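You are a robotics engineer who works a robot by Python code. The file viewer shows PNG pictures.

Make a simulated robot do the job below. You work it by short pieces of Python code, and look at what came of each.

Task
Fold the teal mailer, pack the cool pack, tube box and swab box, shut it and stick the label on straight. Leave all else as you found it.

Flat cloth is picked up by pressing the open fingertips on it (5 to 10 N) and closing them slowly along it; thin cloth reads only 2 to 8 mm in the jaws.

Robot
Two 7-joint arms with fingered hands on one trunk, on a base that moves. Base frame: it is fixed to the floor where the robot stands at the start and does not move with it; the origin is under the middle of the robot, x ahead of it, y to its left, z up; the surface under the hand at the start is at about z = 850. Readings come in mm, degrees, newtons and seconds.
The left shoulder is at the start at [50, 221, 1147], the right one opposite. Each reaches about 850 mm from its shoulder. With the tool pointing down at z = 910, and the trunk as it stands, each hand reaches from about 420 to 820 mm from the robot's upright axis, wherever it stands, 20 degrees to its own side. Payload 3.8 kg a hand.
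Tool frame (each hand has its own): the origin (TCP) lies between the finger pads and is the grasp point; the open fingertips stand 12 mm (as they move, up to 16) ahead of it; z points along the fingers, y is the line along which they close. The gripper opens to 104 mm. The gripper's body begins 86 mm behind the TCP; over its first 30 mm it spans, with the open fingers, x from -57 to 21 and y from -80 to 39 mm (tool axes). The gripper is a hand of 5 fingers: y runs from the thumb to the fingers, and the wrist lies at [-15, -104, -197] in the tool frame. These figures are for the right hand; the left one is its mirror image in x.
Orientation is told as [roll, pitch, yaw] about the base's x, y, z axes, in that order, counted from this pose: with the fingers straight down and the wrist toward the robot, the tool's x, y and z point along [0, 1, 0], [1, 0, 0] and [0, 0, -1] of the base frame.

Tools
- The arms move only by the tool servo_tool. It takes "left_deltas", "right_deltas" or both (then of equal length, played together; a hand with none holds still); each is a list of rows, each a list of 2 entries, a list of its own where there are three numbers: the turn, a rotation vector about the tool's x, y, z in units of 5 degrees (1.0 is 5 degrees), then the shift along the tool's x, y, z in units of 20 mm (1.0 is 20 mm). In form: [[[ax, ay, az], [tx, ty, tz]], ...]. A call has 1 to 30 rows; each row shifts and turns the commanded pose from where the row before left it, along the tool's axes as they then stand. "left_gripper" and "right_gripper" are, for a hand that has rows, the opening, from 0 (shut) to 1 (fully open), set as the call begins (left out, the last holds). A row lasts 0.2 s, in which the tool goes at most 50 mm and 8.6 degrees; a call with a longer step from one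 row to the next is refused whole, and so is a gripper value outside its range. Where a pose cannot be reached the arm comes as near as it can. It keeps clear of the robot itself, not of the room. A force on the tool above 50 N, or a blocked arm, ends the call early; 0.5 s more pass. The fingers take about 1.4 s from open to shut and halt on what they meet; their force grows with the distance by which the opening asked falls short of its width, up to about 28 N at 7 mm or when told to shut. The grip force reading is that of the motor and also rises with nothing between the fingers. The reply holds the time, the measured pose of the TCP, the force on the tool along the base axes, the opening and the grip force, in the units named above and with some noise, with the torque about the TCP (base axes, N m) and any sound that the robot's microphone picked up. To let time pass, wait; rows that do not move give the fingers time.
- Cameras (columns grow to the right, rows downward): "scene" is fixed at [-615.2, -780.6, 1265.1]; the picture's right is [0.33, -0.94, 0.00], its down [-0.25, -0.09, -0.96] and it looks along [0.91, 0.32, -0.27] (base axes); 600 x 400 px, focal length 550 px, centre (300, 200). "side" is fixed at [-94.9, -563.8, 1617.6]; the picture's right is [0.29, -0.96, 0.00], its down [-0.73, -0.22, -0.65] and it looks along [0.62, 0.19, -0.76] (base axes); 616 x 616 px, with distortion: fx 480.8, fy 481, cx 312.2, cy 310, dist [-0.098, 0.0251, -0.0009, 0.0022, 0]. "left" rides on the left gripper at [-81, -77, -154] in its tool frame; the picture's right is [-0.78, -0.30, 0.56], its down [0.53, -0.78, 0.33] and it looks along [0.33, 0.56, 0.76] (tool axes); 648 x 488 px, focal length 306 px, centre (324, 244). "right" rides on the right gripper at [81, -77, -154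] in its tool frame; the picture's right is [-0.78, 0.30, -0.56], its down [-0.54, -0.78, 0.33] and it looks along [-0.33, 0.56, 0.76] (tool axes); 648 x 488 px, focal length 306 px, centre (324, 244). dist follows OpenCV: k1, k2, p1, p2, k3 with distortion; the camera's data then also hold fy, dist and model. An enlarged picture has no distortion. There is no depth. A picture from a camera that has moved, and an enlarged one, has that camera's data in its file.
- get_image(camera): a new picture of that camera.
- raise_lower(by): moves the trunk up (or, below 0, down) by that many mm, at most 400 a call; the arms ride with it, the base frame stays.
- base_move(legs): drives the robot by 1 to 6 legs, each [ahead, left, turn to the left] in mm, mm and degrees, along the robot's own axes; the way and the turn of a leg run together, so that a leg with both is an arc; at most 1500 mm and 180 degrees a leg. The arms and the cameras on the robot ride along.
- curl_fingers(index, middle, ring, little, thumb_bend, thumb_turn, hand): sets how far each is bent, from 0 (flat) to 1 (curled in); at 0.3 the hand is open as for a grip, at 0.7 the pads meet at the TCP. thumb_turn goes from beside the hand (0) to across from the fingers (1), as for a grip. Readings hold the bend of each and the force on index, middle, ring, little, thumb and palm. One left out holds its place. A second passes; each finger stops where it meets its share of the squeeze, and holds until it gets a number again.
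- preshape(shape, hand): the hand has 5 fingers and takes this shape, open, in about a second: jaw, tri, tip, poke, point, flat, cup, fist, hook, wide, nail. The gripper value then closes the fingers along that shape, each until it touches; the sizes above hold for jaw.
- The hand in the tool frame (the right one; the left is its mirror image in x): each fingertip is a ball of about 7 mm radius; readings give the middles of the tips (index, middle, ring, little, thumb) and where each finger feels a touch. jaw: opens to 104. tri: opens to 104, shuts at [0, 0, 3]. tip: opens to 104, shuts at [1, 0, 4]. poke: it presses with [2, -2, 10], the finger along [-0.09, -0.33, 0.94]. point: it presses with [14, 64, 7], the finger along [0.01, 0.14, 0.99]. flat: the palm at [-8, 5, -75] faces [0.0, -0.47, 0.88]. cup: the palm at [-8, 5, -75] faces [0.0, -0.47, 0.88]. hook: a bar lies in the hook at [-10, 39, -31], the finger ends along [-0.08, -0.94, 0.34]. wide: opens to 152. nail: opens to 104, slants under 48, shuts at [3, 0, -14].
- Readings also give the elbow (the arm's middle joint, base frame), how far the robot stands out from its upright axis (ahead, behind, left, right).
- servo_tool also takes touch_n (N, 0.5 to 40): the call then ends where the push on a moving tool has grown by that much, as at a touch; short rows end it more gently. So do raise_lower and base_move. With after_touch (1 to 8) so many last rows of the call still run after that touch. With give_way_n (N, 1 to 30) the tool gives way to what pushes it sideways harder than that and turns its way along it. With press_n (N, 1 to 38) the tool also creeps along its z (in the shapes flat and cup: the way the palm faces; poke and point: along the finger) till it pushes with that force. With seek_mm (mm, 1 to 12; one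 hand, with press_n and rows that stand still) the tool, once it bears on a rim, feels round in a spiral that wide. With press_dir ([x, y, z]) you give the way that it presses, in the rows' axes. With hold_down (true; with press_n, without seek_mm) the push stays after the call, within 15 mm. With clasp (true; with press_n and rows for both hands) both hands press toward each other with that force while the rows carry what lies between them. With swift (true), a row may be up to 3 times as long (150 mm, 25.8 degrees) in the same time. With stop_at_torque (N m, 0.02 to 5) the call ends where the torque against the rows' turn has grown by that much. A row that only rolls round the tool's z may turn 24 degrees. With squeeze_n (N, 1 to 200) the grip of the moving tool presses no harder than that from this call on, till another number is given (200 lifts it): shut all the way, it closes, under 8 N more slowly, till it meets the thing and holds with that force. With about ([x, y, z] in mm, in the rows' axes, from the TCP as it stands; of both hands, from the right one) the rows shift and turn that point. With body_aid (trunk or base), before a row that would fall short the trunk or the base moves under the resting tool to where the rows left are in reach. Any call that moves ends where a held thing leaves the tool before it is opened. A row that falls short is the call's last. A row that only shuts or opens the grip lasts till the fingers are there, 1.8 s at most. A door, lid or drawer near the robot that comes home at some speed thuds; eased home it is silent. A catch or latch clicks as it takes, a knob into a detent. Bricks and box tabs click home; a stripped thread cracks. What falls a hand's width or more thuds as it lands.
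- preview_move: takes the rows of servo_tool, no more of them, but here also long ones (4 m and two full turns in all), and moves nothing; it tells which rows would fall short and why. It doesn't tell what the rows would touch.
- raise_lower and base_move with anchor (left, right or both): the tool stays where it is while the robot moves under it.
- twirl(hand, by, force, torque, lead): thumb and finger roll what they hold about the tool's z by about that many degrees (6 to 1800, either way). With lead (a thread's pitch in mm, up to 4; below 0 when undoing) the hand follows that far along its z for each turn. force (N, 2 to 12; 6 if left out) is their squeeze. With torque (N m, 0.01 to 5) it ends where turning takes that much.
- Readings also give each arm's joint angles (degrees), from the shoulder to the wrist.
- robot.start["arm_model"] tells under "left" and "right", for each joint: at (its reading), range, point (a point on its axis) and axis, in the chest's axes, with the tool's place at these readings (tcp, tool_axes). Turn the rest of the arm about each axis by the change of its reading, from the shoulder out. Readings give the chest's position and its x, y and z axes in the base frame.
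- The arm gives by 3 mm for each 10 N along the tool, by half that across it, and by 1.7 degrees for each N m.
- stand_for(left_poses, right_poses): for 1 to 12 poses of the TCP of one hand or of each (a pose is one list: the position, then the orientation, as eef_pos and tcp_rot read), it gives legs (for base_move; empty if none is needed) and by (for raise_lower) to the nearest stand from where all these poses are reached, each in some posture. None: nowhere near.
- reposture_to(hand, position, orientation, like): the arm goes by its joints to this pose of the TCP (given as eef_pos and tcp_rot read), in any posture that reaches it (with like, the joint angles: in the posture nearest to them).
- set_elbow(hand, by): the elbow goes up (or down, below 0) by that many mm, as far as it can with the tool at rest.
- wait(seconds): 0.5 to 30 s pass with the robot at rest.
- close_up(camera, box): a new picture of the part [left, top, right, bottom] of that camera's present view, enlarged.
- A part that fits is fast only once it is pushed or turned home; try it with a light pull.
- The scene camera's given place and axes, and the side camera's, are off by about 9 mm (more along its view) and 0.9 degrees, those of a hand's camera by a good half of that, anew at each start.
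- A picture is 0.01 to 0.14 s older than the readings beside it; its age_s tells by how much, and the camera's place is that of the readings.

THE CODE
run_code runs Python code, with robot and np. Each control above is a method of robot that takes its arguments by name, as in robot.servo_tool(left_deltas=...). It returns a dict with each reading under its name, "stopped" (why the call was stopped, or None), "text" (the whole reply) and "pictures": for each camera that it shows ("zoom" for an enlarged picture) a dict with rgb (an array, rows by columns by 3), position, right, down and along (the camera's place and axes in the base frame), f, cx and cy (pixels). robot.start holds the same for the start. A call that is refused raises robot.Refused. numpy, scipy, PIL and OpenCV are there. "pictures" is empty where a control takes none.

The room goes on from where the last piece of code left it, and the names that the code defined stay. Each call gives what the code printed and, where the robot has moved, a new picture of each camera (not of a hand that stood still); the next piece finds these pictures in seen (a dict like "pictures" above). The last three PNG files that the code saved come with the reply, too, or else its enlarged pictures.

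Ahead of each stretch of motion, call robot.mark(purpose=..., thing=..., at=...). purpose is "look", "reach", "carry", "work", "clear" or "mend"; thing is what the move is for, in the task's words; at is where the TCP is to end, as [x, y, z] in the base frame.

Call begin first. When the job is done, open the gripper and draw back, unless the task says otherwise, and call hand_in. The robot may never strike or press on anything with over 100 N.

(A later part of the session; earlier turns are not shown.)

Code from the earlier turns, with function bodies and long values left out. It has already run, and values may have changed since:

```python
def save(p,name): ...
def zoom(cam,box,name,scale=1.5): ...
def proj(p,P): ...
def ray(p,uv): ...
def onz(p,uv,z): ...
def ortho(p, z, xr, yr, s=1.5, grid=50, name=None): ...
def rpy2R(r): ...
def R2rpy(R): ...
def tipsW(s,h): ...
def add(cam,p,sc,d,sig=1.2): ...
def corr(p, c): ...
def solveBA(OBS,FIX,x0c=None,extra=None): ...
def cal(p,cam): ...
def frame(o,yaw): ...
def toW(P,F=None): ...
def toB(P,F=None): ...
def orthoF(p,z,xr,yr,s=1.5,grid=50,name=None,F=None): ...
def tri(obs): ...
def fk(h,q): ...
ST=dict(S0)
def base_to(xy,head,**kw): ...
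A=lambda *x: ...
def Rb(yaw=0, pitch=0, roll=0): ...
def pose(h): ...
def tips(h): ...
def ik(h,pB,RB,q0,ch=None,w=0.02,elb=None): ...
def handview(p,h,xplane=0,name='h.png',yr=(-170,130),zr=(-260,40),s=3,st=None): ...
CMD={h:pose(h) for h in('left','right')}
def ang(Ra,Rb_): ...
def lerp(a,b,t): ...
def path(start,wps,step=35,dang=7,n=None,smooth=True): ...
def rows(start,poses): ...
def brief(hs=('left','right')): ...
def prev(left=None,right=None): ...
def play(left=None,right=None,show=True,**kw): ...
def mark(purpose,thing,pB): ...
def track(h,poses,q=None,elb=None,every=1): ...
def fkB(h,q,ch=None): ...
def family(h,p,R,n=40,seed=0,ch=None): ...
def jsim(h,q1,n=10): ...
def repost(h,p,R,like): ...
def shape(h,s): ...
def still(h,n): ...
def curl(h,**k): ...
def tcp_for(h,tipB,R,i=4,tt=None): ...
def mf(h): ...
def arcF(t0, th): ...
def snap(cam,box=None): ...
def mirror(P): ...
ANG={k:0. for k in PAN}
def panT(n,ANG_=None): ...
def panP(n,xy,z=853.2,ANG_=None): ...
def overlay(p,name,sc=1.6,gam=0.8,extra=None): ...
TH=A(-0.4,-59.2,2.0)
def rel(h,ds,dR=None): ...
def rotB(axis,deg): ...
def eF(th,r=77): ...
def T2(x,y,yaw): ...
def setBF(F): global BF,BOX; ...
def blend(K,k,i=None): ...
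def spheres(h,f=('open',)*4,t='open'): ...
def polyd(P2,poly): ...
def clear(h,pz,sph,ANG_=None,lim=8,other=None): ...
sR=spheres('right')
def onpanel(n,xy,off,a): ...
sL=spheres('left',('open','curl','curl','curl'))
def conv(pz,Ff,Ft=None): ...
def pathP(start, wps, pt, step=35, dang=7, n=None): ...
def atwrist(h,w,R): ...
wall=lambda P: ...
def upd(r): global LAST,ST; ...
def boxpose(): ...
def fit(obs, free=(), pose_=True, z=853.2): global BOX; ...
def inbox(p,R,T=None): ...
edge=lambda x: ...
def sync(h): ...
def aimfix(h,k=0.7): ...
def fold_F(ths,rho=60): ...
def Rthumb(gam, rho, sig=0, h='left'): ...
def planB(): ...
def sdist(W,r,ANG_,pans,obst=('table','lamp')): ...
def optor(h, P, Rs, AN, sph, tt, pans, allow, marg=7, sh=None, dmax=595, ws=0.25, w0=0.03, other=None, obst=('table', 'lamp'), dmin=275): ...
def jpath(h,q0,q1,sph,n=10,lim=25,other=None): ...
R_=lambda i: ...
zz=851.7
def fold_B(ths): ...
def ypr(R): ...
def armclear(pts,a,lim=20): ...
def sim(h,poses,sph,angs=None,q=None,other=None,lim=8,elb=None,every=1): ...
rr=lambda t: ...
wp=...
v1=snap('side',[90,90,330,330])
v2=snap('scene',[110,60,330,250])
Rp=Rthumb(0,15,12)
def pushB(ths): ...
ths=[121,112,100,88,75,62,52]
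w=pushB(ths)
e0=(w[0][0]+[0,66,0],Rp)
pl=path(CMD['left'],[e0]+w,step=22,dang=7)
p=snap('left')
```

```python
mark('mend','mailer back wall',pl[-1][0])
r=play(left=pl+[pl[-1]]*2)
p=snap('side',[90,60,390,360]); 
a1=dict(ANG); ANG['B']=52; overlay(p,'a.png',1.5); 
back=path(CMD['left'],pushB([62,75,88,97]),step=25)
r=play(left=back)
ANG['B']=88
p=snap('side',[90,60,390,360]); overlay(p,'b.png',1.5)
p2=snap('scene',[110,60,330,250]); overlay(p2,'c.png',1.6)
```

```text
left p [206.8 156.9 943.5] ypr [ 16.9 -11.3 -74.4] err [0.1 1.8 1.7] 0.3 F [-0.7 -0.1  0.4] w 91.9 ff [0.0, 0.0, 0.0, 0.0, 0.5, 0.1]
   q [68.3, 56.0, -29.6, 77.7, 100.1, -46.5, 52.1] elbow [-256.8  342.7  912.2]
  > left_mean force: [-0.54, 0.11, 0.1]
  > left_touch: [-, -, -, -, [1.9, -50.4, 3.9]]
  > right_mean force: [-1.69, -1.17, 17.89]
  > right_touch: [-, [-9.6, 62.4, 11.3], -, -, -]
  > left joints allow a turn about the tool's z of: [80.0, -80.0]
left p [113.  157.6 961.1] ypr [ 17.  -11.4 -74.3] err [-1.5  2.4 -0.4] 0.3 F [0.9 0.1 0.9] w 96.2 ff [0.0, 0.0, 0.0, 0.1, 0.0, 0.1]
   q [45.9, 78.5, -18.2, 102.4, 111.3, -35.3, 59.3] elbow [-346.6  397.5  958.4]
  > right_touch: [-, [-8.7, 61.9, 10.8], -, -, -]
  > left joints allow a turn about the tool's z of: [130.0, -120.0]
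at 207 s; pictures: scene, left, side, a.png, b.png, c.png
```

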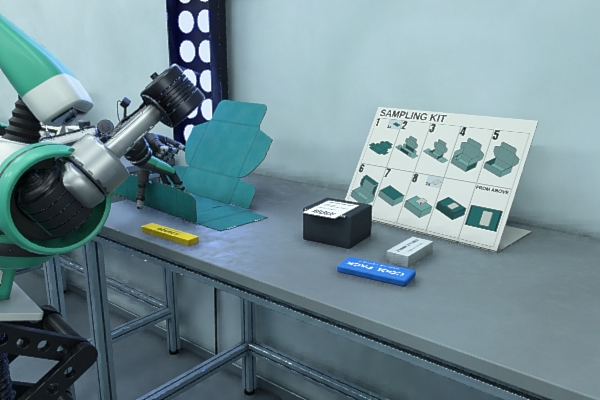

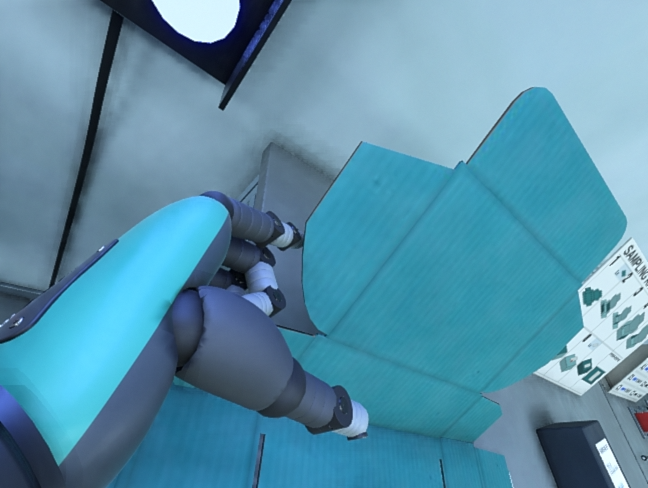

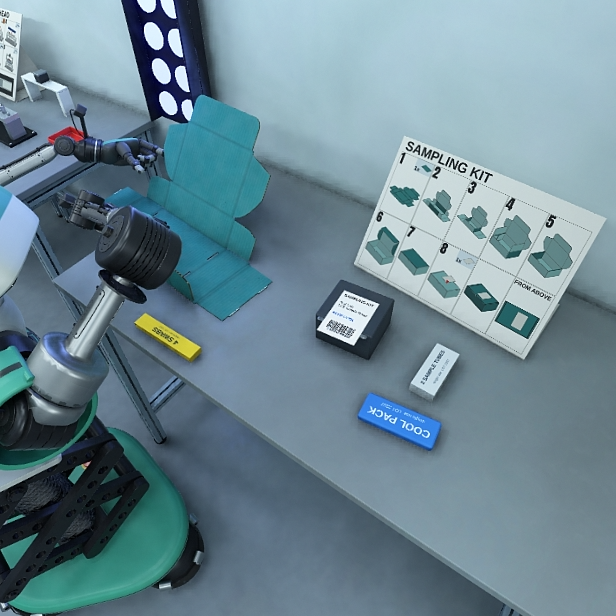

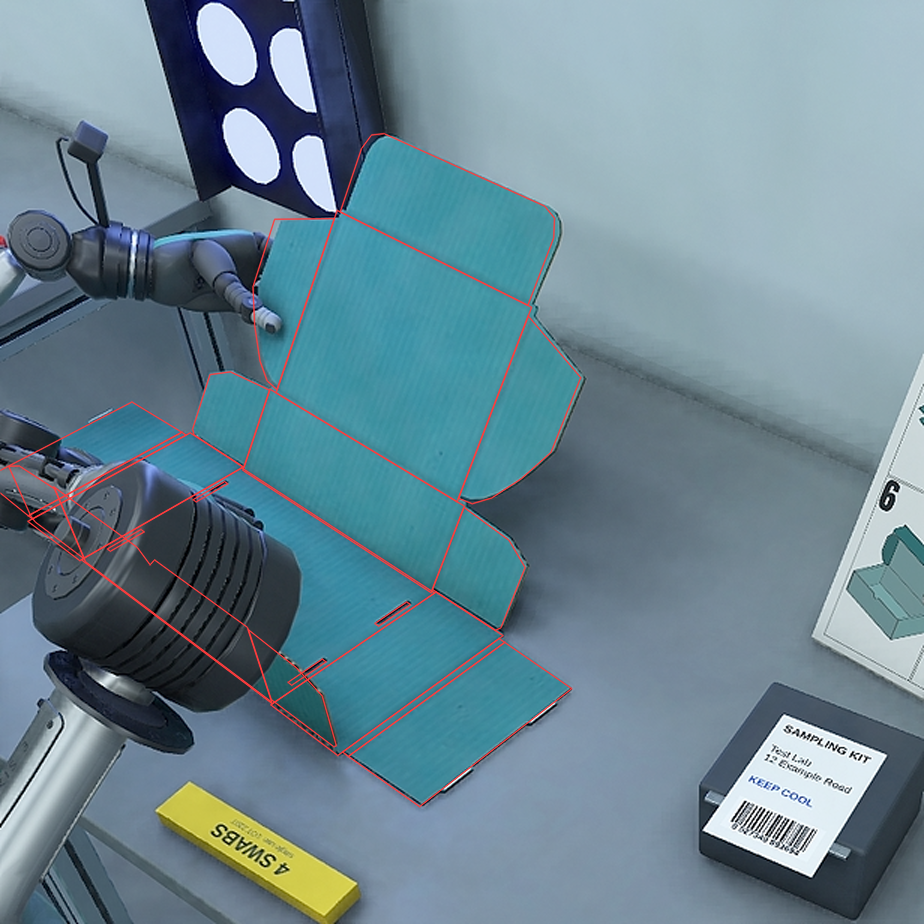

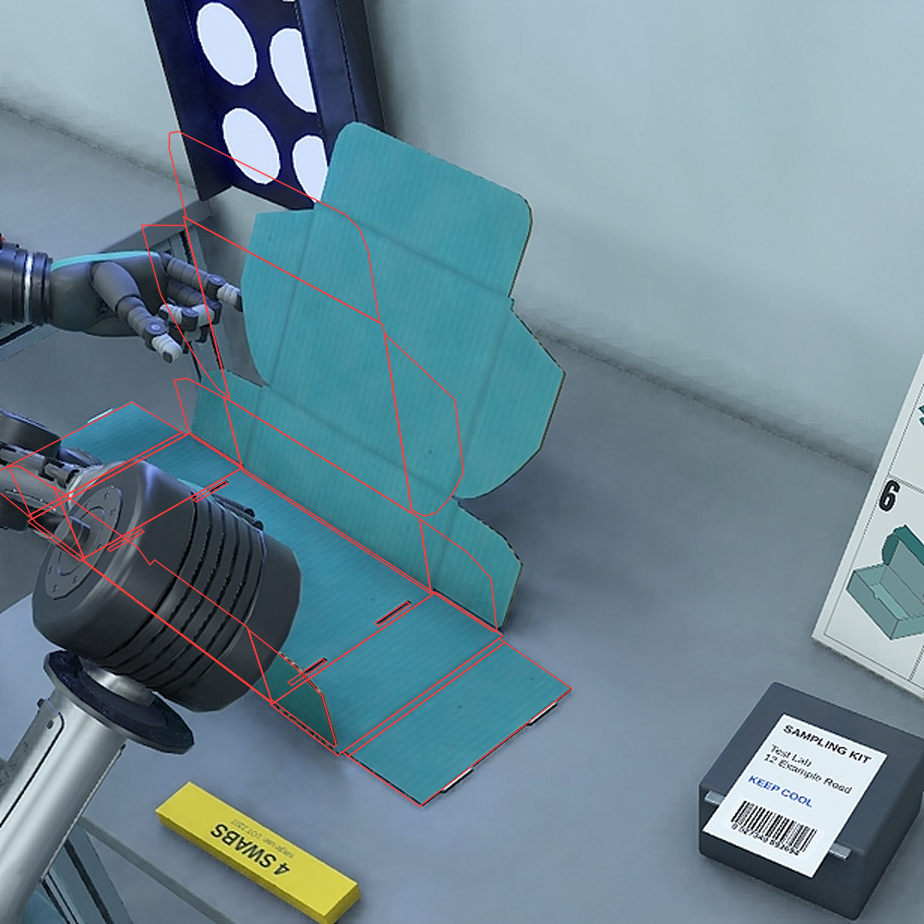

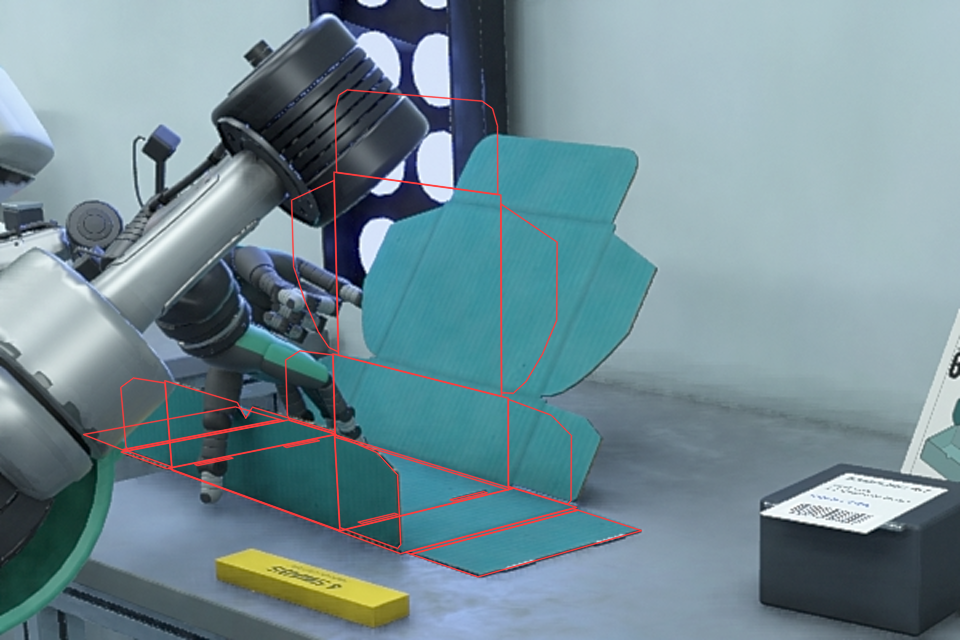

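```python
ANG['B']=58
fit([(p,1.5,{('lid',319,-115):(511,298),('dR',289,-183):(564,373),('dL',312,115):(314,208),('dL',289,183):(258,213)})],free=('B',),pose_=False)
print(ST['left_fingertips'], tips('left'))
IX=np.array(ST['left_fingertips'][0],float)
oR_=(sR,pose('right'))
def pushI(ths,R,xy=(205,136)): return [tcp_for('left',onpanel('dL',xy,8.5,{'B':t}),R,tt=IX) for t in ths]
ths=[60,72,85,98,110,121,131]
for R in (Rp,Rthumb(15,15,5),Rthumb(-15,15,10)):
    w=pushI(ths,R); print(ypr(R))
    sim('left',w,sL,[{'B':t} for t in ths],other=oR_)
```

```text
box [0. 0. 0.] {'B': np.float64(57.5)} res px [ 1.  3. -0.  0. -0.  4. -2.  0.]
[[0.2, 55.7, 3.0], [9.1, -4.5, -47.3], [25.0, -6.7, -54.7], [37.8, -8.5, -61.8], [0.2, -59.2, 2.0]] [[165.8 170.8 949.1]
 [ 95.5 202.4 965.9]
 [ 87.6 211.9 953.3]
 [ 80.9 220.6 943.5]
 [ 57.9 138.7 972.1]]
[ 17.2 -11.2 -74.4]
0 [ 98. 123. 966.] q [ 47  80 -20 109 104 -31  70] e0 el [-351  400  966] i2~dL+:-6 i3~dL+:-7 
1 [ 75. 123. 978.] q [ 46  91 -22 114 113 -25  68] e0 el [-375  408 1011] i1~dL+:6 i2~dL+:-8 i3~dL+:-8 
2 [ 48. 123. 985.] q [ 53 100 -32 120 126 -20  61] e0 el [-403  408 1049] i1~dL+:2 i2~dL+:-8 i3~dL-:-8 
3 [ 20. 123. 987.] q [ 62 106 -42 125 134 -17  55] e0 el [-431  406 1066] i1~dL+:-4 i2~dL+:-8 i3~dL-:-5 
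4 [ -5. 123. 982.] q [ 70 111 -51 130 139 -16  50] e0 el [-457  403 1072] i1~dL+:-9 i2~dL+:-8 i3~dL-:-1 
5 [-27. 123. 973.] q [ 76 115 -59 134 142 -15  45] e0 el [-479  399 1071] i1~dL+:-9 i2~dL-:-5 i3~dL-:1 m1~dL+:4 m2~dL+:5 palm~dL+:7 
6 [-45. 123. 962.] q [ 81 118 -66 137 144 -15  41] e0 el [-498  396 1067] i1~dL-:-4 i2~dL-:-0 i3~dL-:4 m1~dL+:-0 m2~dL+:0 palm~dL-:6 
[ 30.7 -13.2 -81.3]
0 [103. 111. 967.] q [ 30  60   2 121  58 -42 107] e0 el [-349  368  870] i2~dL+:-3 i3~dL-:-7 
1 [ 80. 111. 979.] q [ 24  60   9 126  58 -44 108] e0 el [-363  371  869] i2~dL+:-5 i3~dL+:-7 
2 [ 53. 111. 987.] q [ 18  58  18 131  59 -48 108] e0 el [-380  369  859] i2~dL+:-7 i3~dL-:-7 
3 [ 25. 111. 988.] q [ 12  54  25 136  60 -51 107] e0 el [-400  362  843] i1~dL+:6 i2~dL+:-8 i3~dL+:-8 
4 [ -0. 111. 984.] q [  6  50  31 141  61 -54 105] e0 el [-421  351  827] i1~dL+:1 i2~dL+:-8 i3~dL-:-6 
5 [-22. 111. 975.] q [  2  45  35 144  64 -55 100] e4 el [-440  338  811] i1~dL+:-5 i2~dL+:-8 i3~dL-:-3 
6 [-40. 111. 963.] q [  0  40  37 144  69 -57  92] e15 el [-454  322  796] l1~eFL+:6 l2~eFL+:4 l3~eFL+:3 palm~eFL+:4 i1~dL+:-9 i2~dL+:-8 i3~dL-:-1 m1~dL+:8 palm~dL+:4 
[  1.8 -11.8 -76.4]
0 [ 96. 137. 966.] q [ 52  68 -17  93 120 -53  43] e0 el [-316  379  923] i1~dL+:-0 i2~dL+:-8 i3~dL-:-8 m1~dL+:6 m2~dL+:7 
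1 [ 74. 137. 978.] q [ 45  73 -12  99 124 -50  44] e0 el [-338  391  939] i1~dL+:-4 i2~dL+:-8 i3~dL-:-6 m1~dL+:6 m2~dL+:6 
2 [ 47. 137. 986.] q [ 29  75   5 105 125 -50  46] e0 el [-362  398  940] i1~dL+:-9 i2~dL+:-8 i3~dL-:-3 m1~dL+:5 m2~dL+:5 
3 [ 19. 137. 987.] q [ 17  69  21 111 118 -54  51] e0 el [-379  393  912] i1~dL-:-9 i2~dL-:-7 i3~dL-:-0 m1~dL+:3 m2~dL+:3 
4 [ -6. 137. 982.] q [ 10  64  30 116 115 -58  54] e0 el [-397  386  887] i1~dL-:-5 i2~dL-:-2 i3~dL-:3 m1~dL+:-0 m2~dL+:1 
5 [-28. 137. 974.] q [  5  59  36 120 112 -61  54] e0 el [-414  377  867] i1~dL-:1 i2~dL-:3 i3~dL-:5 m1~dL+:-4 m2~dL+:-3 
6 [-47. 137. 962.] q [  1  54  40 124 111 -63  54] e0 el [-431  368  850] i1~dL-:6 i2~dL-:6 i3~dL-:6 m1~dL+:-7 m2~dL+:-6
at 207 s; pictures: none, as the robot has not moved
```

```python
def pushT(ths,R,xy=(205,138)): return [tcp_for('left',onpanel('dL',xy,9,{'B':t}),R,tt=TH) for t in ths]
Rq=Rthumb(-4,10,20)
ths=[56,70,84,97,109,120,129]
w=pushT(ths,Rq)
t0=w[0][0]+Rq@TH; print(t0)
wp=[tcp_for('left',(90,186,965),Rp,tt=TH),tcp_for('left',(t0[0]+3,188,t0[2]-2),Rq,tt=TH),tcp_for('left',(t0[0]+3,150,t0[2]-2),Rq,tt=TH)]
pa=pathP(CMD['left'],wp,TH,step=30)
q=sim('left',pa,sL,other=oR_)
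q=sim('left',w,sL,[{'B':t} for t in ths],q=q,other=oR_)
print(prev(left=pa+w))
```

```text
[158.2 138.  948.6]
0 [129. 179. 958.] q [ 49  74 -19  96 112 -40  54] e0 el [-335  392  944]  
1 [144. 203. 954.] q [ 52  71 -19  89 113 -44  49] e0 el [-323  385  933]  
2 [171. 204. 950.] q [ 61  63 -23  80 108 -49  44] e0 el [-290  366  920]  
3 [200. 204. 945.] q [ 70  56 -26  70 105 -54  36] e0 el [-257  343  918]  
4 [218. 193. 943.] q [ 74  52 -28  64 103 -55  32] e0 el [-236  327  920]  
5 [218. 165. 943.] q [ 74  52 -30  69 101 -52  37] e0 el [-236  326  916] t1~dL-:1 t2~dL-:3 
0 [215. 153. 945.] q [ 73  52 -30  72  99 -51  39] e0 el [-238  327  915] t0~dL-:-1 t1~dL-:-8 t2~dL-:-5 
1 [190. 153. 960.] q [ 70  57 -29  80 100 -50  44] e0 el [-259  345  920] t0~dL-:-1 t1~dL-:-5 t2~dL-:-3 
2 [161. 153. 969.] q [ 65  63 -26  88 102 -48  48] e0 el [-284  364  927] t0~dL-:2 t1~dL-:-2 t2~dL-:-1 
3 [133. 153. 971.] q [ 59  70 -24  95 106 -45  50] e0 el [-312  381  938] t0~dL-:6 t1~dL-:0 t2~dL-:0 
4 [108. 153. 967.] q [ 51  77 -21 101 112 -39  49] e0 el [-341  396  958] t1~dL-:2 t2~dL-:0 
5 [ 85. 153. 959.] q [ 45  87 -22 106 124 -31  43] e0 el [-368  407  996] t1~dL-:3 t2~dL-:0 
6 [ 69. 153. 949.] q [ 47  95 -29 110 137 -25  34] e0 el [-385  409 1027] t1~dL-:4 t2~dL-:-0 
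every row is in reach
left fingertips at the last pose, as now bent (base frame): [[826.0, 130.0, 945.0], [779.0, 191.0, 960.0], [778.0, 205.0, 948.0], [779.0, 216.0, 940.0], [715.0, 155.0, 954.0]]
at 209 s; pictures: scene, side
```

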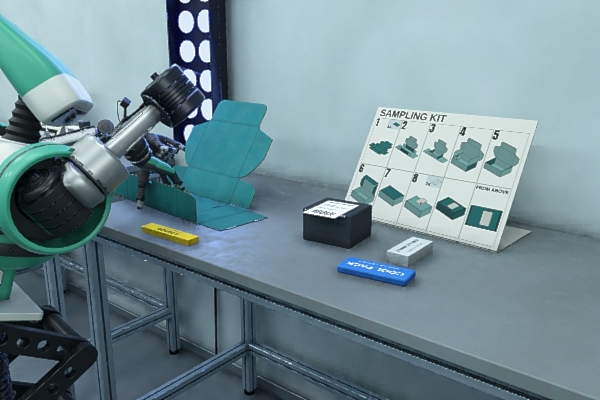

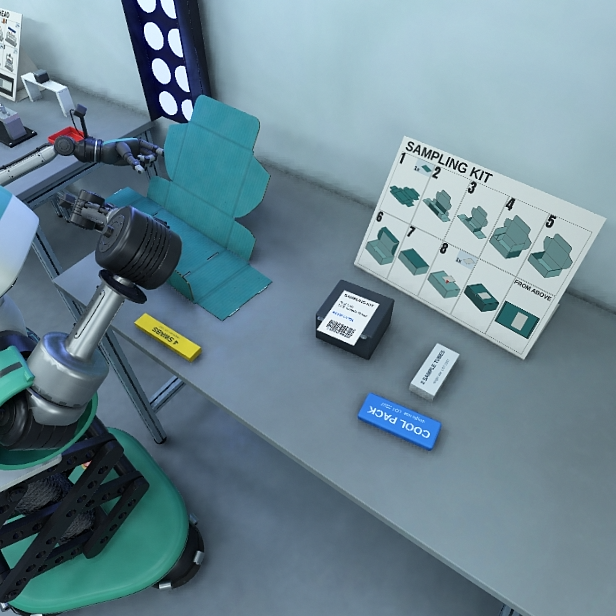

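```python
w=pushT([60,72,84,97,109,120,128],Rq)
wb=pushT([116,102,88,76],Rq)
mark('work','mailer back wall',w[-1][0])
r=play(left=pa+w+[w[-1]]*6+wb)
ANG['B']=86
p=snap('side',[90,60,390,360]); overlay(p,'b.png',1.5)
p2=snap('scene',[110,60,330,250]); overlay(p2,'c.png',1.6)
```

```text
left p [178.4 156.1 967.3] ypr [ 12.4  -4.4 -68. ] err [0.7 3.2 2.5] 0.3 F [-0.5  0.1 -0.1] w 100.0 ff [0.0, 0.0, 0.0, 0.1, 0.0, 0.0]
   q [67.0, 58.3, -25.9, 82.0, 99.9, -51.0, 44.9] elbow [-262.3  349.   923.6]
  > right_touch: [-, [-9.2, 61.6, 10.9], -, -, -]
  > left joints allow a turn about the tool's z of: [80.0, -90.0]
at 216 s; pictures: scene, left, side, b.png, c.png
```

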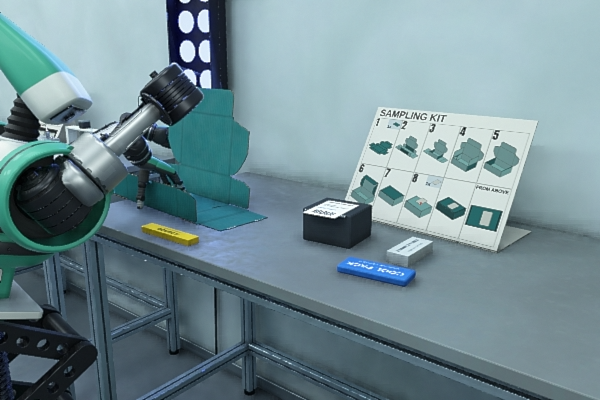

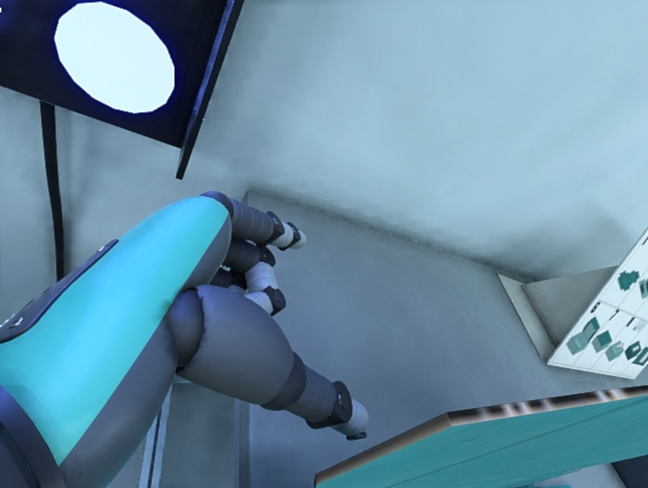

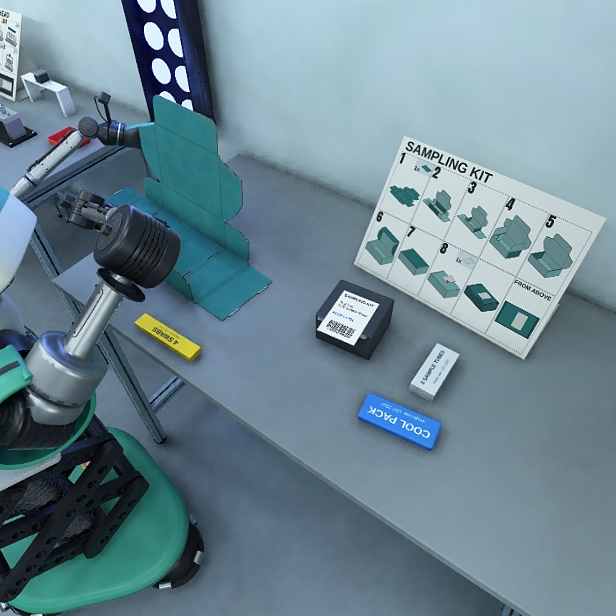

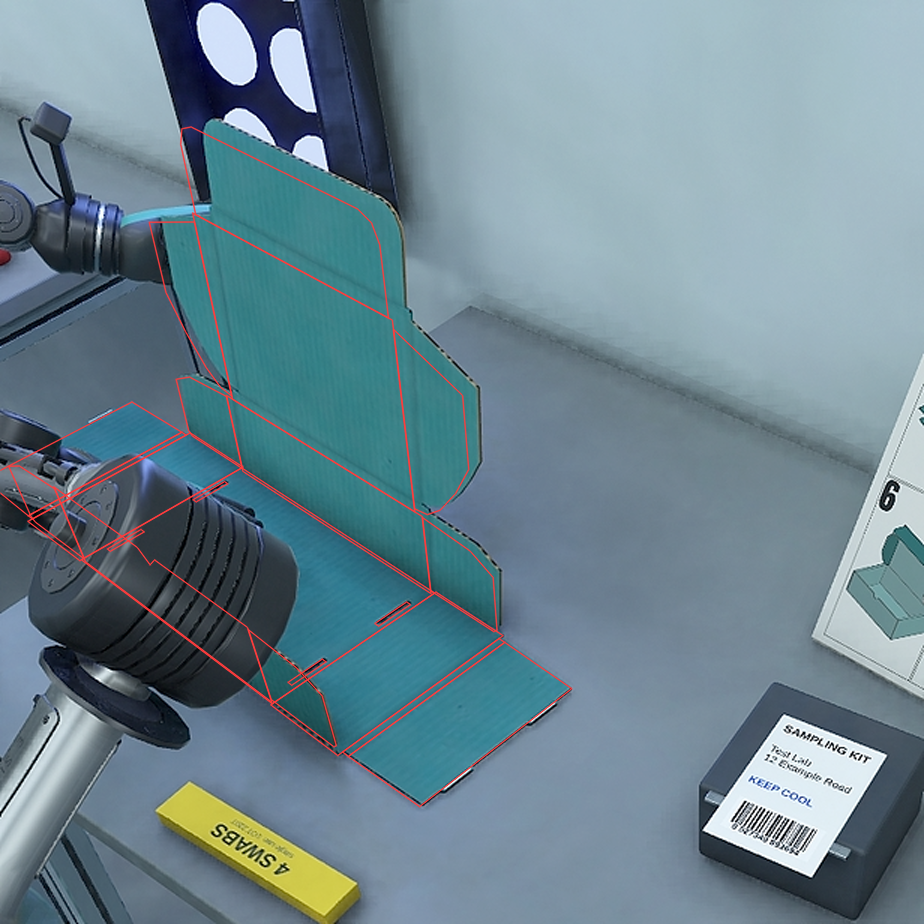

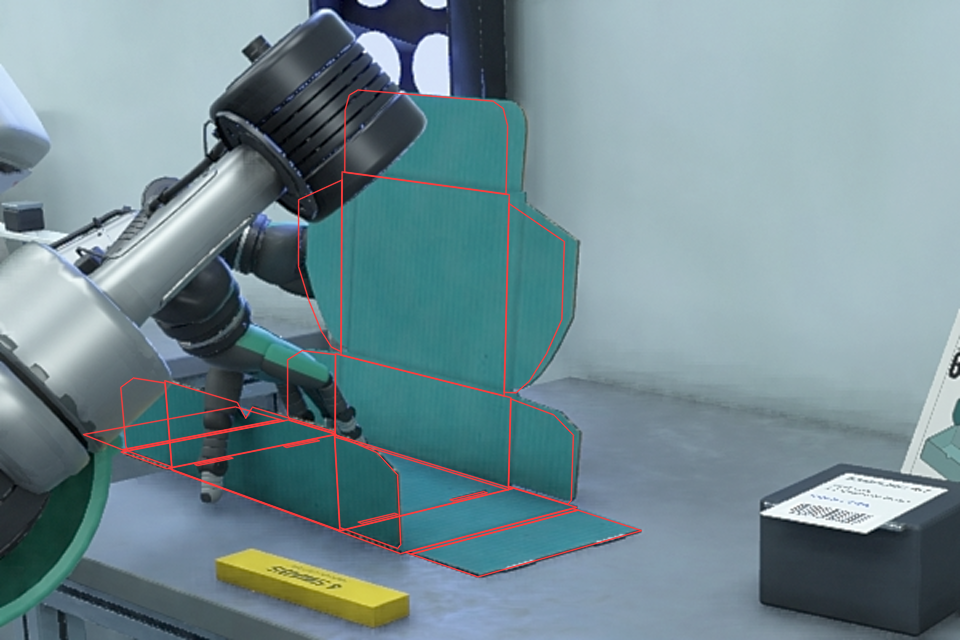

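```python
fit([(p,1.5,{('dR',289,-183):(480,385),('dR',229,-183):(481,462),('eBR',141,-201):(500,569)}),(p2,1.6,{('dR',289,-183):(579,240),('eBR',141,-201):(580,430)})],free=('B',),pose_=False)
oR_=(sR,pose('right'))
es=[-4,15,35,55,75,92,106,120]
P=[onpanel('eBL',(98,181),9,{'eBL':e}) for e in es]
Rs=[Rthumb(g,0,38) for g in np.interp(es,[0,120],[-8,25])]
AN=[{'eBL':max(e,0)} for e in es]
w=optor('left',P,Rs,AN,sL,TH,['eBL','oL','iL','base','B','dL','eFL','F'],{('t2','eBL'):-1,('t2','oL'):3,('t2','base'):3,('t1','eBL'):3},other=(sR,pose('right'))[::-1] if False else None)
for z in w: print(np.round(z[0]+z[1]@TH),np.round(ypr(z[1])))
t0=P[0]
pa=pathP(CMD['left'],[tcp_for('left',(t0[0]+14,170,920),lerp(CMD['left'],w[0],0.5)[1],tt=TH),tcp_for('left',t0+A(6,0,4),w[0][1],tt=TH)],TH,step=30)
q=sim('left',pa,sL,other=oR_)
q=sim('left',w,sL,AN,q=q,other=oR_)
```

```text
box [0. 0. 0.] {'B': np.float64(81.2)} res px [ 1.  1. -0.  1. -3.  5.  2.  1. -2.  4.]
[ 97. 180. 866.] [  8.   0. -53.]
[ 78. 181. 868.] [  9.   1. -53.]
[ 59. 176. 871.] [ 10.   1. -53.]
[ 43. 164. 874.] [ 11.   2. -52.]
[ 32. 147. 876.] [ 12.   2. -52.]
[ 27. 130. 876.] [ 13.   2. -52.]
[ 27. 116. 876.] [ 13.   3. -52.]
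[ 31. 103. 876.] [ 14.   3. -52.]
0 [174. 167. 943.] q [ 64  60 -25  82 101 -51  40] e0 el [-274  354  919]  
1 [170. 181. 921.] q [ 63  60 -25  81 102 -52  34] e0 el [-279  357  918]  
2 [166. 186. 896.] q [ 61  61 -26  81 101 -52  30] e0 el [-283  358  915]  
3 [162. 190. 871.] q [ 59  61 -26  81 100 -52  26] e0 el [-286  359  912]  
0 [156. 190. 867.] q [ 57  62 -26  82 101 -51  26] e0 el [-293  363  913] t1~eBL-:3 t2~eBL-:4 
1 [137. 192. 870.] q [ 52  68 -23  89 103 -47  29] e0 el [-316  378  923] t1~eBL-:3 t2~eBL-:0 t2~oL+:8 
2 [117. 188. 874.] q [ 46  74 -22  96 105 -41  32] e0 el [-338  391  942] t2~eBL-:0 
3 [101. 177. 877.] q [ 41  80 -21 102 106 -35  36] e0 el [-355  400  965] t2~eBL-:0 
4 [ 89. 161. 879.] q [ 39  84 -22 107 103 -30  43] e0 el [-363  404  982] t2~eBL-:0 
5 [ 85. 145. 880.] q [ 40  85 -23 111  96 -29  51] e0 el [-364  405  983] t2~eBL-:0 
6 [ 84. 132. 880.] q [ 41  83 -24 113  88 -29  58] e0 el [-360  403  976] t2~eBL-:0 
7 [ 88. 118. 879.] q [ 43  80 -25 113  82 -32  63] e0 el [-352  399  962] t2~eBL-:0
at 216 s; pictures: none, as the robot has not moved
```

```python
es=[-4,12,28,44,60,76,92,104,115,124]
Rs=[Rthumb(g,0,38) for g in np.interp(es,[0,124],[-6,10])]
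def earP(e,R,n='eBL',xy=(98,181)): return tcp_for('left',onpanel(n,xy,9,{n:e}),R,tt=TH)
w=[earP(e,R) for e,R in zip(es,Rs)]
wb=[earP(e,Rs[-1]) for e in (110,94,78,66)]
pa=pathP(CMD['left'],[tcp_for('left',(t0[0]+14,170,920),lerp(CMD['left'],w[0],0.5)[1],tt=TH),tcp_for('left',t0+A(6,0,4),w[0][1],tt=TH)],TH,step=30)
mark('work','mailer back left ear',w[-1][0])
r=play(left=pa+w+[w[-1]]*5+wb)
ANG['eBL']=85
p=snap('side',[90,90,300,300]); overlay(p,'b.png',1.5)
p2=snap('left'); overlay(p2,'c.png',1.5)
```

```text
left p [ 91.9 178.1 885.2] ypr [ 20.6   8.5 -52.6] err [1.9 0.2 0.5] 0.6 F [-1.3 -0.3 -1. ] w 99.3 ff [0.0, 0.1, 0.0, 0.0, 0.0, 0.0]
   q [16.3, 106.7, -12.7, 114.6, 62.5, -3.7, 96.8] elbow [-369.7  398.1 1081.2]
  > right_touch: [-, [-7.9, 62.3, 9.5], -, -, -]
  > left joints allow a turn about the tool's z of: [360.0, -170.0]
at 222 s; pictures: scene, left, side, b.png, c.png
```

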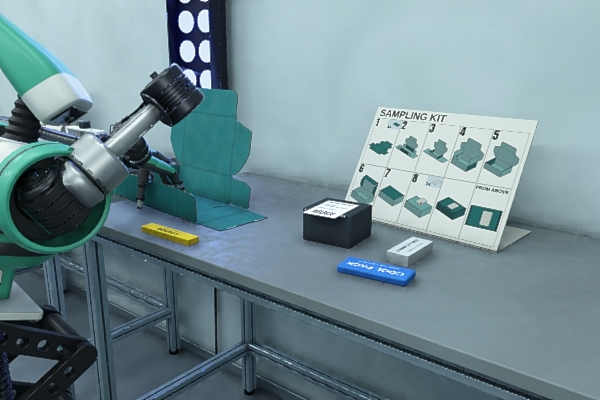

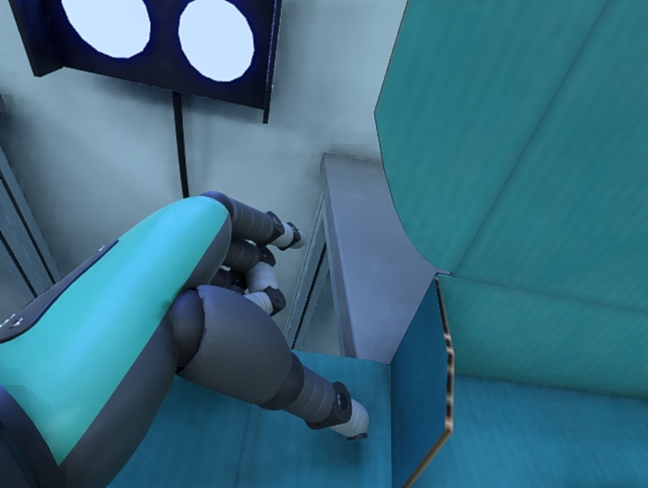

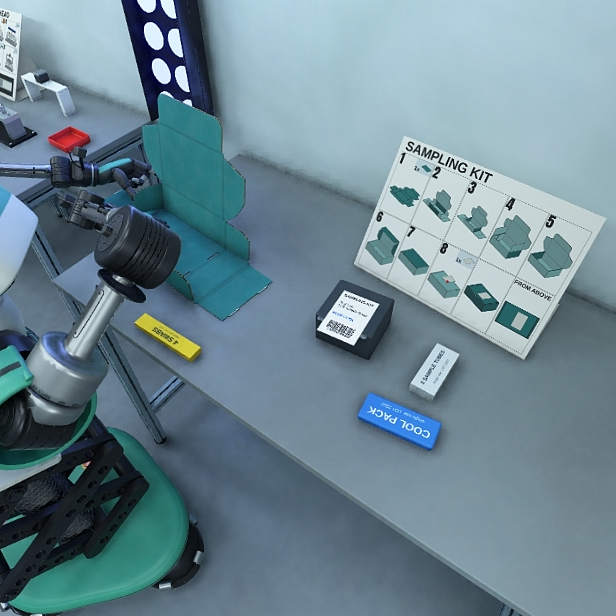

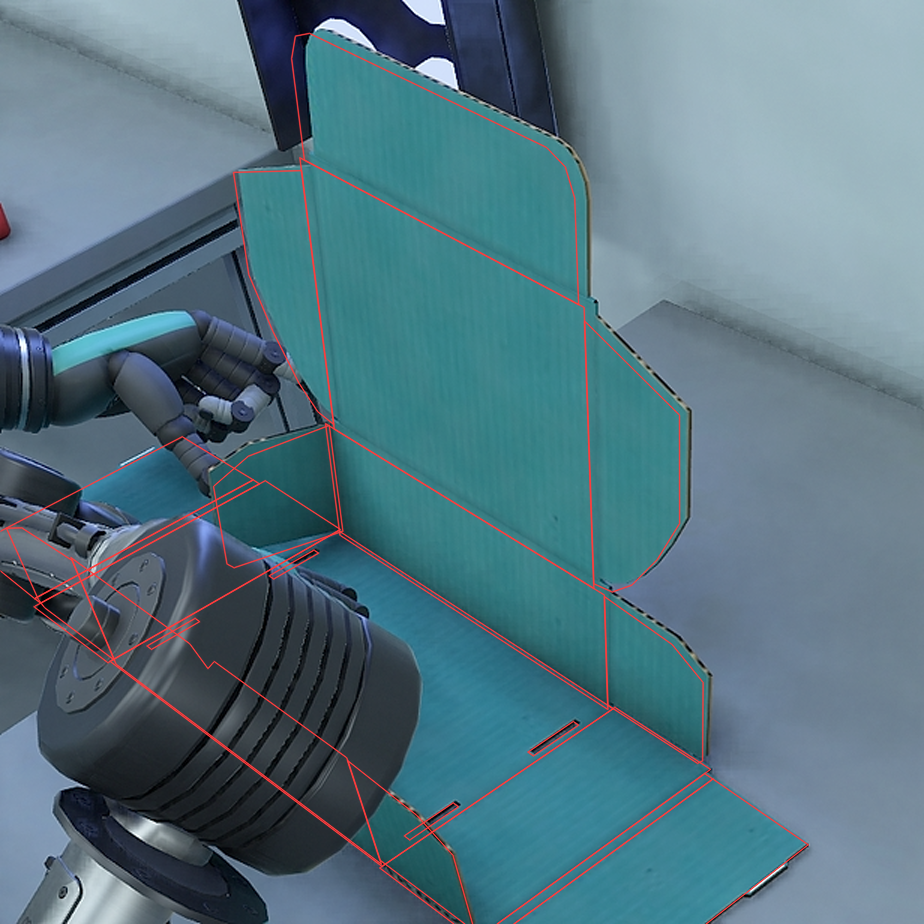

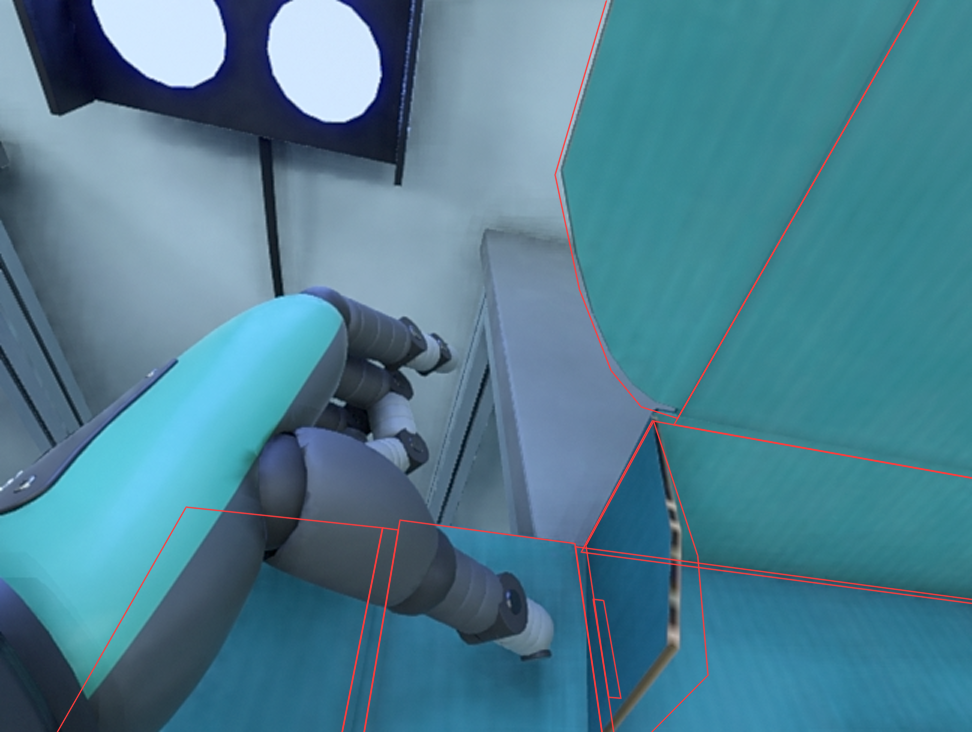

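```python
fit([(p2,1.5,{('eBL',141,201,851.7):(674,646),('eBL',153,177,851.7):(675,527),('dL',229,183,851.7):(563,172)}),(p,1.5,{('eBL',141,201,851.7):(210,470),('dR',289,-183,851.7):(690,410)})],free=('B','eBL'),pose_=False)
oR_=(sR,pose('right')); brief(('right',))
es=[-4,20,45,70,92,110,126]
P=[onpanel('eFL',(-97,181),9,{'eFL':e}) for e in es]; print(np.round(P))
AN=[{'eFL':max(e,0)} for e in es]
res={}
for name,Rs in (('a',[Rb(-30,45,0)]*7),('b',[Rthumb(g,0,50) for g in np.interp(es,[0,126],[10,-15])]),('c',[Rb(-20,35,-30)]*7),('d',[Rb(-55,45,0)]*7)):
    w=optor('left',P,Rs,AN,sL,TH,['eBL','oL','iL','base','B','dL','eFL','F'],{('t2','eFL'):-1,('t2','oL'):3,('t2','base'):3,('t1','eFL'):3},other=(pose('right'),sR)[::-1] if False else None)
    print(name,[np.round(ypr(z[1])) for z in (w[0],w[3],w[-1])]); res[name]=w
    q=sim('left',pathP(CMD['left'],[w[0]],TH),sL,every=99)
    sim('left',w,sL,AN,q=q,other=oR_)
```

```text
box [0. 0. 0.] {'B': np.float64(78.6), 'eBL': np.float64(79.5)} res px [ -0.   1.  -2.   7. -13.  -2.  -1.   3.   5.  -2.]
right p [-57.2   7.2 864. ] ypr [10.   0.3 -0.4] err [ 0.9  0.4 -0.9] 0.2 F [-0.5 -1.4 16.5] w 96.7 ff [0.1, 17.2, 0.1, 0.0, 0.2, 0.0]
   q [144.8, 3.4, -109.8, 105.6, 82.3, -63.0, 92.5] elbow [-213.6 -328.3 1168.8]
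  > right_touch: [-, [-7.9, 62.3, 9.5], -, -, -]
  > left joints allow a turn about the tool's z of: [360.0, -170.0]
[[-95. 180. 867.]
 [-71. 181. 867.]
 [-48. 171. 867.]
 [-31. 152. 867.]
 [-24. 130. 867.]
 [-25. 112. 867.]
 [-30.  97. 867.]]
a [array([-30.,  48., -12.]), array([-29.,  48., -13.]), array([-29.,  48., -16.])]
0 [ 76. 177. 889.] q [ 33 104 -27 118  54  -4  96] e0 el [-391  406 1067]  
8 [-61. 162. 912.] q [ 84 122 -82 137  33  23  61] e0 el [-521  391 1064] t2~eFL-:4 
0 [-61. 162. 912.] q [ 84 122 -82 137  33  23  61] e0 el [-521  391 1064] t2~eFL-:4 
1 [-37. 162. 912.] q [ 83 117 -80 133  32  21  62] e0 el [-497  400 1056] t2~eFL-:-0 t2~oL+:6 
2 [-14. 152. 912.] q [ 83 111 -78 130  32  18  62] e0 el [-471  407 1046] t2~eFL-:0 t2~oL+:6 
3 [  3. 134. 912.] q [ 84 106 -78 129  33  14  61] e0 el [-448  411 1034] t2~eFL-:0 t2~oL+:6 
4 [  9. 113. 912.] q [ 87 102 -80 129  36  11  58] e0 el [-433  413 1024] t2~base+:7 t2~eFL-:0 t2~oL+:6 t2~table:9 
5 [  9.  94. 912.] q [ 92 100 -85 131  42   8  53] e0 el [-424  414 1016] t2~base+:6 t1~eFL-:6 t2~eFL-:0 r2~eBL+:7 r3~eBL+:7 t2~table:9 
6 [  4.  80. 912.] q [ 96  99 -88 132  46   7  49] e0 el [-419  414 1012] t2~base+:6 t0~eFL-:7 t1~eFL-:3 t2~eFL-:1 l2~eBL+:8 t2~table:9 
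b [array([ 10.,  34., -45.]), array([ 11.,  37., -44.]), array([ 11.,  42., -44.])]
0 [ 57. 182. 889.] q [ 54 104 -49 122  41  -5 106] e0 el [-415  409 1057]  
3 [-48. 191. 901.] q [ 105  124 -100  139   20    6   96] e0 el [-545  387 1011] t2~eFL-:4 
0 [-48. 191. 901.] q [ 105  124 -100  139   20    6   96] e0 el [-545  387 1011] t2~eFL-:4 
1 [-24. 191. 901.] q [ 108  119 -101  136   21    3   96] e0 el [-521  397 1002] t2~eFL-:-0 t2~oL+:6 
2 [ -1. 181. 902.] q [ 115  114 -107  133   20   -1   96] e0 el [-496  404  988] t2~eFL-:0 t2~oL+:6 
3 [ 15. 162. 903.] q [ 126  111 -117  133   16   -5   97] e0 el [-474  407  970] t2~eFL-:0 t2~oL+:6 
4 [ 20. 141. 904.] q [ 138  110 -129  134    9  -10  100] e0 el [-460  406  952] t2~base+:7 t2~eFL-:0 t2~oL+:6 t2~table:9 
5 [ 18. 123. 906.] q [ 147  111 -138  137    3  -13  103] e0 el [-455  404  937] t2~base+:6 t2~eFL-:1 m2~eBL-:7 t2~table:9 
6 [ 12. 107. 907.] q [ 152  112 -144  139   -2  -15  104] e0 el [-454  400  925] t2~base+:6 t1~eFL-:4 t2~eFL-:1 m2~eBL+:7 r2~eBL-:7 t2~table:9 cam~other cam:16 
c [array([-11.,  46., -31.]), array([-10.,  47., -31.]), array([ -9.,  49., -31.])]
0 [ 71. 178. 890.] q [ 39 103 -33 119  51  -4  98] e0 el [-397  407 1062]  
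6 [-56. 174. 911.] q [ 91 121 -90 135  35  23  68] e0 el [-525  393 1045] t2~eFL-:4 
0 [-56. 174. 911.] q [ 91 121 -90 135  35  23  68] e0 el [-525  393 1045] t2~eFL-:4 
1 [-32. 174. 911.] q [ 92 116 -89 131  36  21  68] e0 el [-502  402 1037] t2~eFL-:-0 t2~oL+:6 
2 [ -9. 165. 911.] q [ 95 111 -91 129  39  17  66] e0 el [-478  408 1025] t2~eFL-:0 t2~oL+:6 
3 [  8. 146. 911.] q [101 107 -96 129  45  13  58] e0 el [-458  412 1010] t2~eFL-:0 t2~oL+:6 
4 [ 14. 125. 912.] q [ 115  104 -109  130   57    8   44] e0 el [-446  413  992] t2~base+:7 t2~eFL-:0 t2~oL+:6 t2~table:9 
5 [ 13. 108. 912.] q [ 119  103 -113  133   87    8   13] e0 el [-439  413  988] t2~base+:6 t2~eFL-:0 r2~eBL-:7 t2~table:9 
6 [  7.  92. 912.] q [ 114  102 -109  135  106   10   -6] e0 el [-434  413  994] t2~base+:6 t1~eFL-:4 t2~eFL-:1 r2~eBL+:7 t2~table:9 
d [array([-49.,  44.,  -7.]), array([-50.,  45.,  -5.]), array([-51.,  45.,  -5.])]
0 [ 79. 176. 889.] q [ 25 106 -21 117  59  -1  94] e0 el [-384  402 1079]  
10 [-68. 150. 909.] q [ 48 123 -53 128  37  43  57] e0 el [-459  380 1139] m2~eFL+:7 m3~eFL+:7 t1~eFL-:7 t2~eFL-:4 
0 [-68. 150. 909.] q [ 48 123 -53 128  37  43  57] e0 el [-459  380 1139] m2~eFL+:7 m3~eFL+:7 t1~eFL-:7 t2~eFL-:4 
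1 [-44. 150. 910.] q [ 44 119 -48 124  35  41  60] e0 el [-441  388 1126] t1~eFL-:7 t2~eFL-:-0 t2~oL+:6 
2 [-21. 140. 910.] q [ 40 114 -41 121  33  38  63] e0 el [-422  395 1110] t2~eFL-:-0 t2~oL+:6 
3 [ -5. 121. 910.] q [ 36 110 -34 120  30  33  65] e0 el [-406  400 1094] t2~eFL-:0 t2~oL+:6 
4 [  2.  99. 910.] q [ 32 107 -28 121  28  28  67] e0 el [-395  403 1081] t2~base+:7 t2~eFL-:0 r2~eBL+:7 r3~eBL+:7 t2~oL+:6 t2~table:9 
5 [  1.  81. 910.] q [ 30 105 -25 123  26  24  68] e0 el [-390  404 1073] t2~base+:6 t1~eFL-:6 t2~eFL-:0 t2~table:9 
6 [ -4.  66. 910.] q [ 30 104 -24 126  26  21  67] e0 el [-388  405 1068] t2~base+:6 t0~eFL-:7 t1~eFL-:3 t2~eFL-:0 t2~table:9
at 222 s; pictures: none, as the robot has not moved
```

```python
ANG['B']=80
Rf=Rb(-38,46,-9)
es=[-5,12,30,48,66,84,100,113,123,130]
w=[earP(e,Rf,'eFL',(-97,181)) for e in es]
R0_=CMD['left'][1]
wp=[tcp_for('left',(-25,205,888),lerp(CMD['left'],w[0],0.4)[1],tt=TH),tcp_for('left',(-72,222,882),lerp(CMD['left'],w[0],0.7)[1],tt=TH),tcp_for('left',(-99,216,874),lerp(CMD['left'],w[0],0.9)[1],tt=TH),tcp_for('left',(-101,190,868),Rf,tt=TH)]
pa=pathP(CMD['left'],wp,TH,step=24)
q=sim('left',pa,sL,other=oR_)
q=sim('left',w,sL,[{'eFL':max(e,0)} for e in es],q=q,other=oR_)
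wb=[earP(e,Rf,'eFL',(-97,181)) for e in (114,98,82,68)]
print(prev(left=pa+w+wb))
```

```text
0 [ 75. 187. 893.] q [ 28 108 -25 117  60   1  94] e0 el [-390  400 1090]  
1 [ 59. 195. 902.] q [ 34 112 -33 118  59   8  90] e0 el [-405  396 1106]  
2 [ 42. 203. 910.] q [ 38 116 -38 119  57  14  87] e0 el [-419  391 1119]  
3 [ 25. 210. 917.] q [ 41 119 -43 120  55  20  83] e0 el [-433  386 1131]  
4 [  7. 211. 919.] q [ 45 121 -48 122  54  25  78] e0 el [-446  383 1135]  
5 [-12. 212. 920.] q [ 48 124 -52 123  52  30  73] e0 el [-459  380 1139]  
6 [-31. 211. 920.] q [ 50 126 -56 125  50  35  68] e0 el [-470  376 1143]  
7 [-48. 203. 919.] q [ 52 127 -59 127  48  38  63] e0 el [-480  373 1144]  
8 [-64. 192. 916.] q [ 54 128 -62 129  46  40  57] e0 el [-489  371 1144]  
9 [-69. 166. 912.] q [ 56 127 -62 133  45  38  52] e0 el [-489  376 1136]  
0 [-64. 156. 911.] q [ 57 125 -61 133  46  35  51] e0 el [-484  380 1130] m2~eFL+:7 m3~eFL+:8 t2~eFL-:5 
1 [-47. 158. 911.] q [ 55 122 -58 130  45  34  52] e0 el [-470  386 1122] t1~eFL-:7 t2~eFL-:-0 t2~oL+:6 
2 [-29. 154. 911.] q [ 53 118 -55 128  44  31  54] e0 el [-455  393 1111] t2~eFL-:-0 t2~oL+:6 
3 [-14. 145. 911.] q [ 51 114 -51 126  43  28  55] e0 el [-441  398 1099] t2~eFL-:-0 t2~oL+:6 
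4 [ -1. 131. 911.] q [ 50 110 -47 126  42  24  56] e0 el [-428  403 1087] t2~eFL-:0 t2~oL+:6 
5 [  6. 115. 911.] q [ 49 107 -45 126  41  20  56] e0 el [-418  406 1074] t2~eFL-:0 t2~oL+:6 t2~table:10 
6 [  8.  98. 911.] q [ 49 104 -43 128  41  16  56] e0 el [-411  408 1063] t2~base+:6 t1~eFL-:7 t2~eFL-:0 r2~eBL+:6 r3~eBL+:7 t2~oL+:7 t2~table:9 
7 [  6.  85. 911.] q [ 50 103 -44 129  42  13  54] e0 el [-408  409 1055] t2~base+:6 t1~eFL-:5 t2~eFL-:0 t2~table:9 
8 [  3.  76. 911.] q [ 52 101 -45 131  43  11  52] e0 el [-406  410 1050] t2~base+:6 t0~eFL-:6 t1~eFL-:3 t2~eFL-:0 t2~table:9 
9 [ -0.  70. 911.] q [ 55 101 -47 132  45  10  50] e0 el [-406  411 1046] t2~base+:6 t0~eFL-:3 t1~eFL-:1 t2~eFL-:1 t2~table:9 
every row is in reach
left fingertips at the last pose, as now bent (base frame): [[719.0, 115.0, 950.0], [698.0, 191.0, 941.0], [711.0, 204.0, 942.0], [720.0, 214.0, 945.0], [681.0, 188.0, 868.0]]
at 224 s; pictures: scene, side
```

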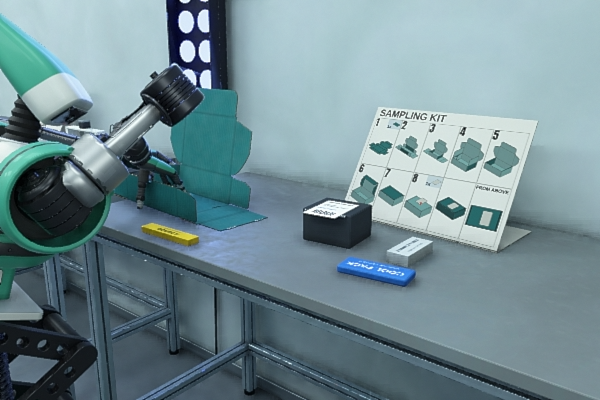

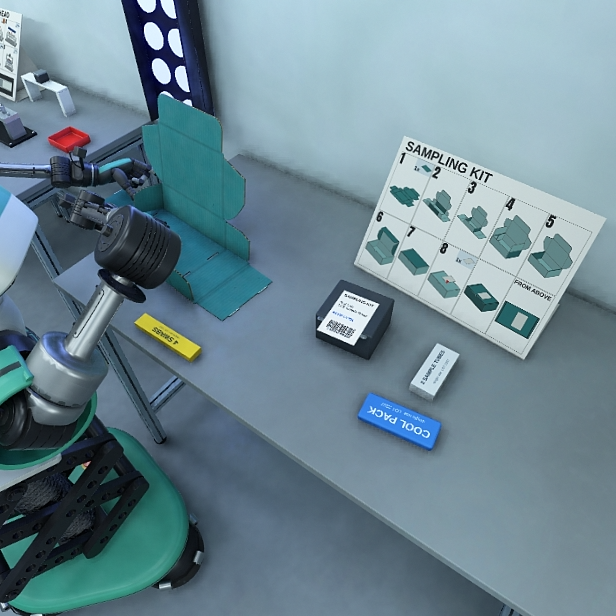

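```python
mark('work','mailer front left ear',w[-1][0])
r=play(left=pa+w+[w[-1]]*5+wb)
ANG['eFL']=86
p=snap('side',[70,120,280,330]); overlay(p,'b.png',1.5)
p2=snap('left'); overlay(p2,'c.png',1.5)
```

```text
left p [  0.4 130.4 912.5] ypr [-38.   45.8  -9.1] err [0.7 0.9 1.9] 0.2 F [-0.6 -0.8  0.4] w 99.3 ff [0.0, 0.0, 0.0, 0.0, 0.0, 0.1]
   q [48.4, 110.6, -45.9, 125.3, 40.8, 24.5, 57.6] elbow [-426.   404.  1088.6]
  > right_touch: [-, [-8.7, 61.2, 11.4], -, -, [8.5, -23.7, -65.0]]
  > left joints allow a turn about the tool's z of: [360.0, -20.0]
at 232 s; pictures: scene, left, side, b.png, c.png
```

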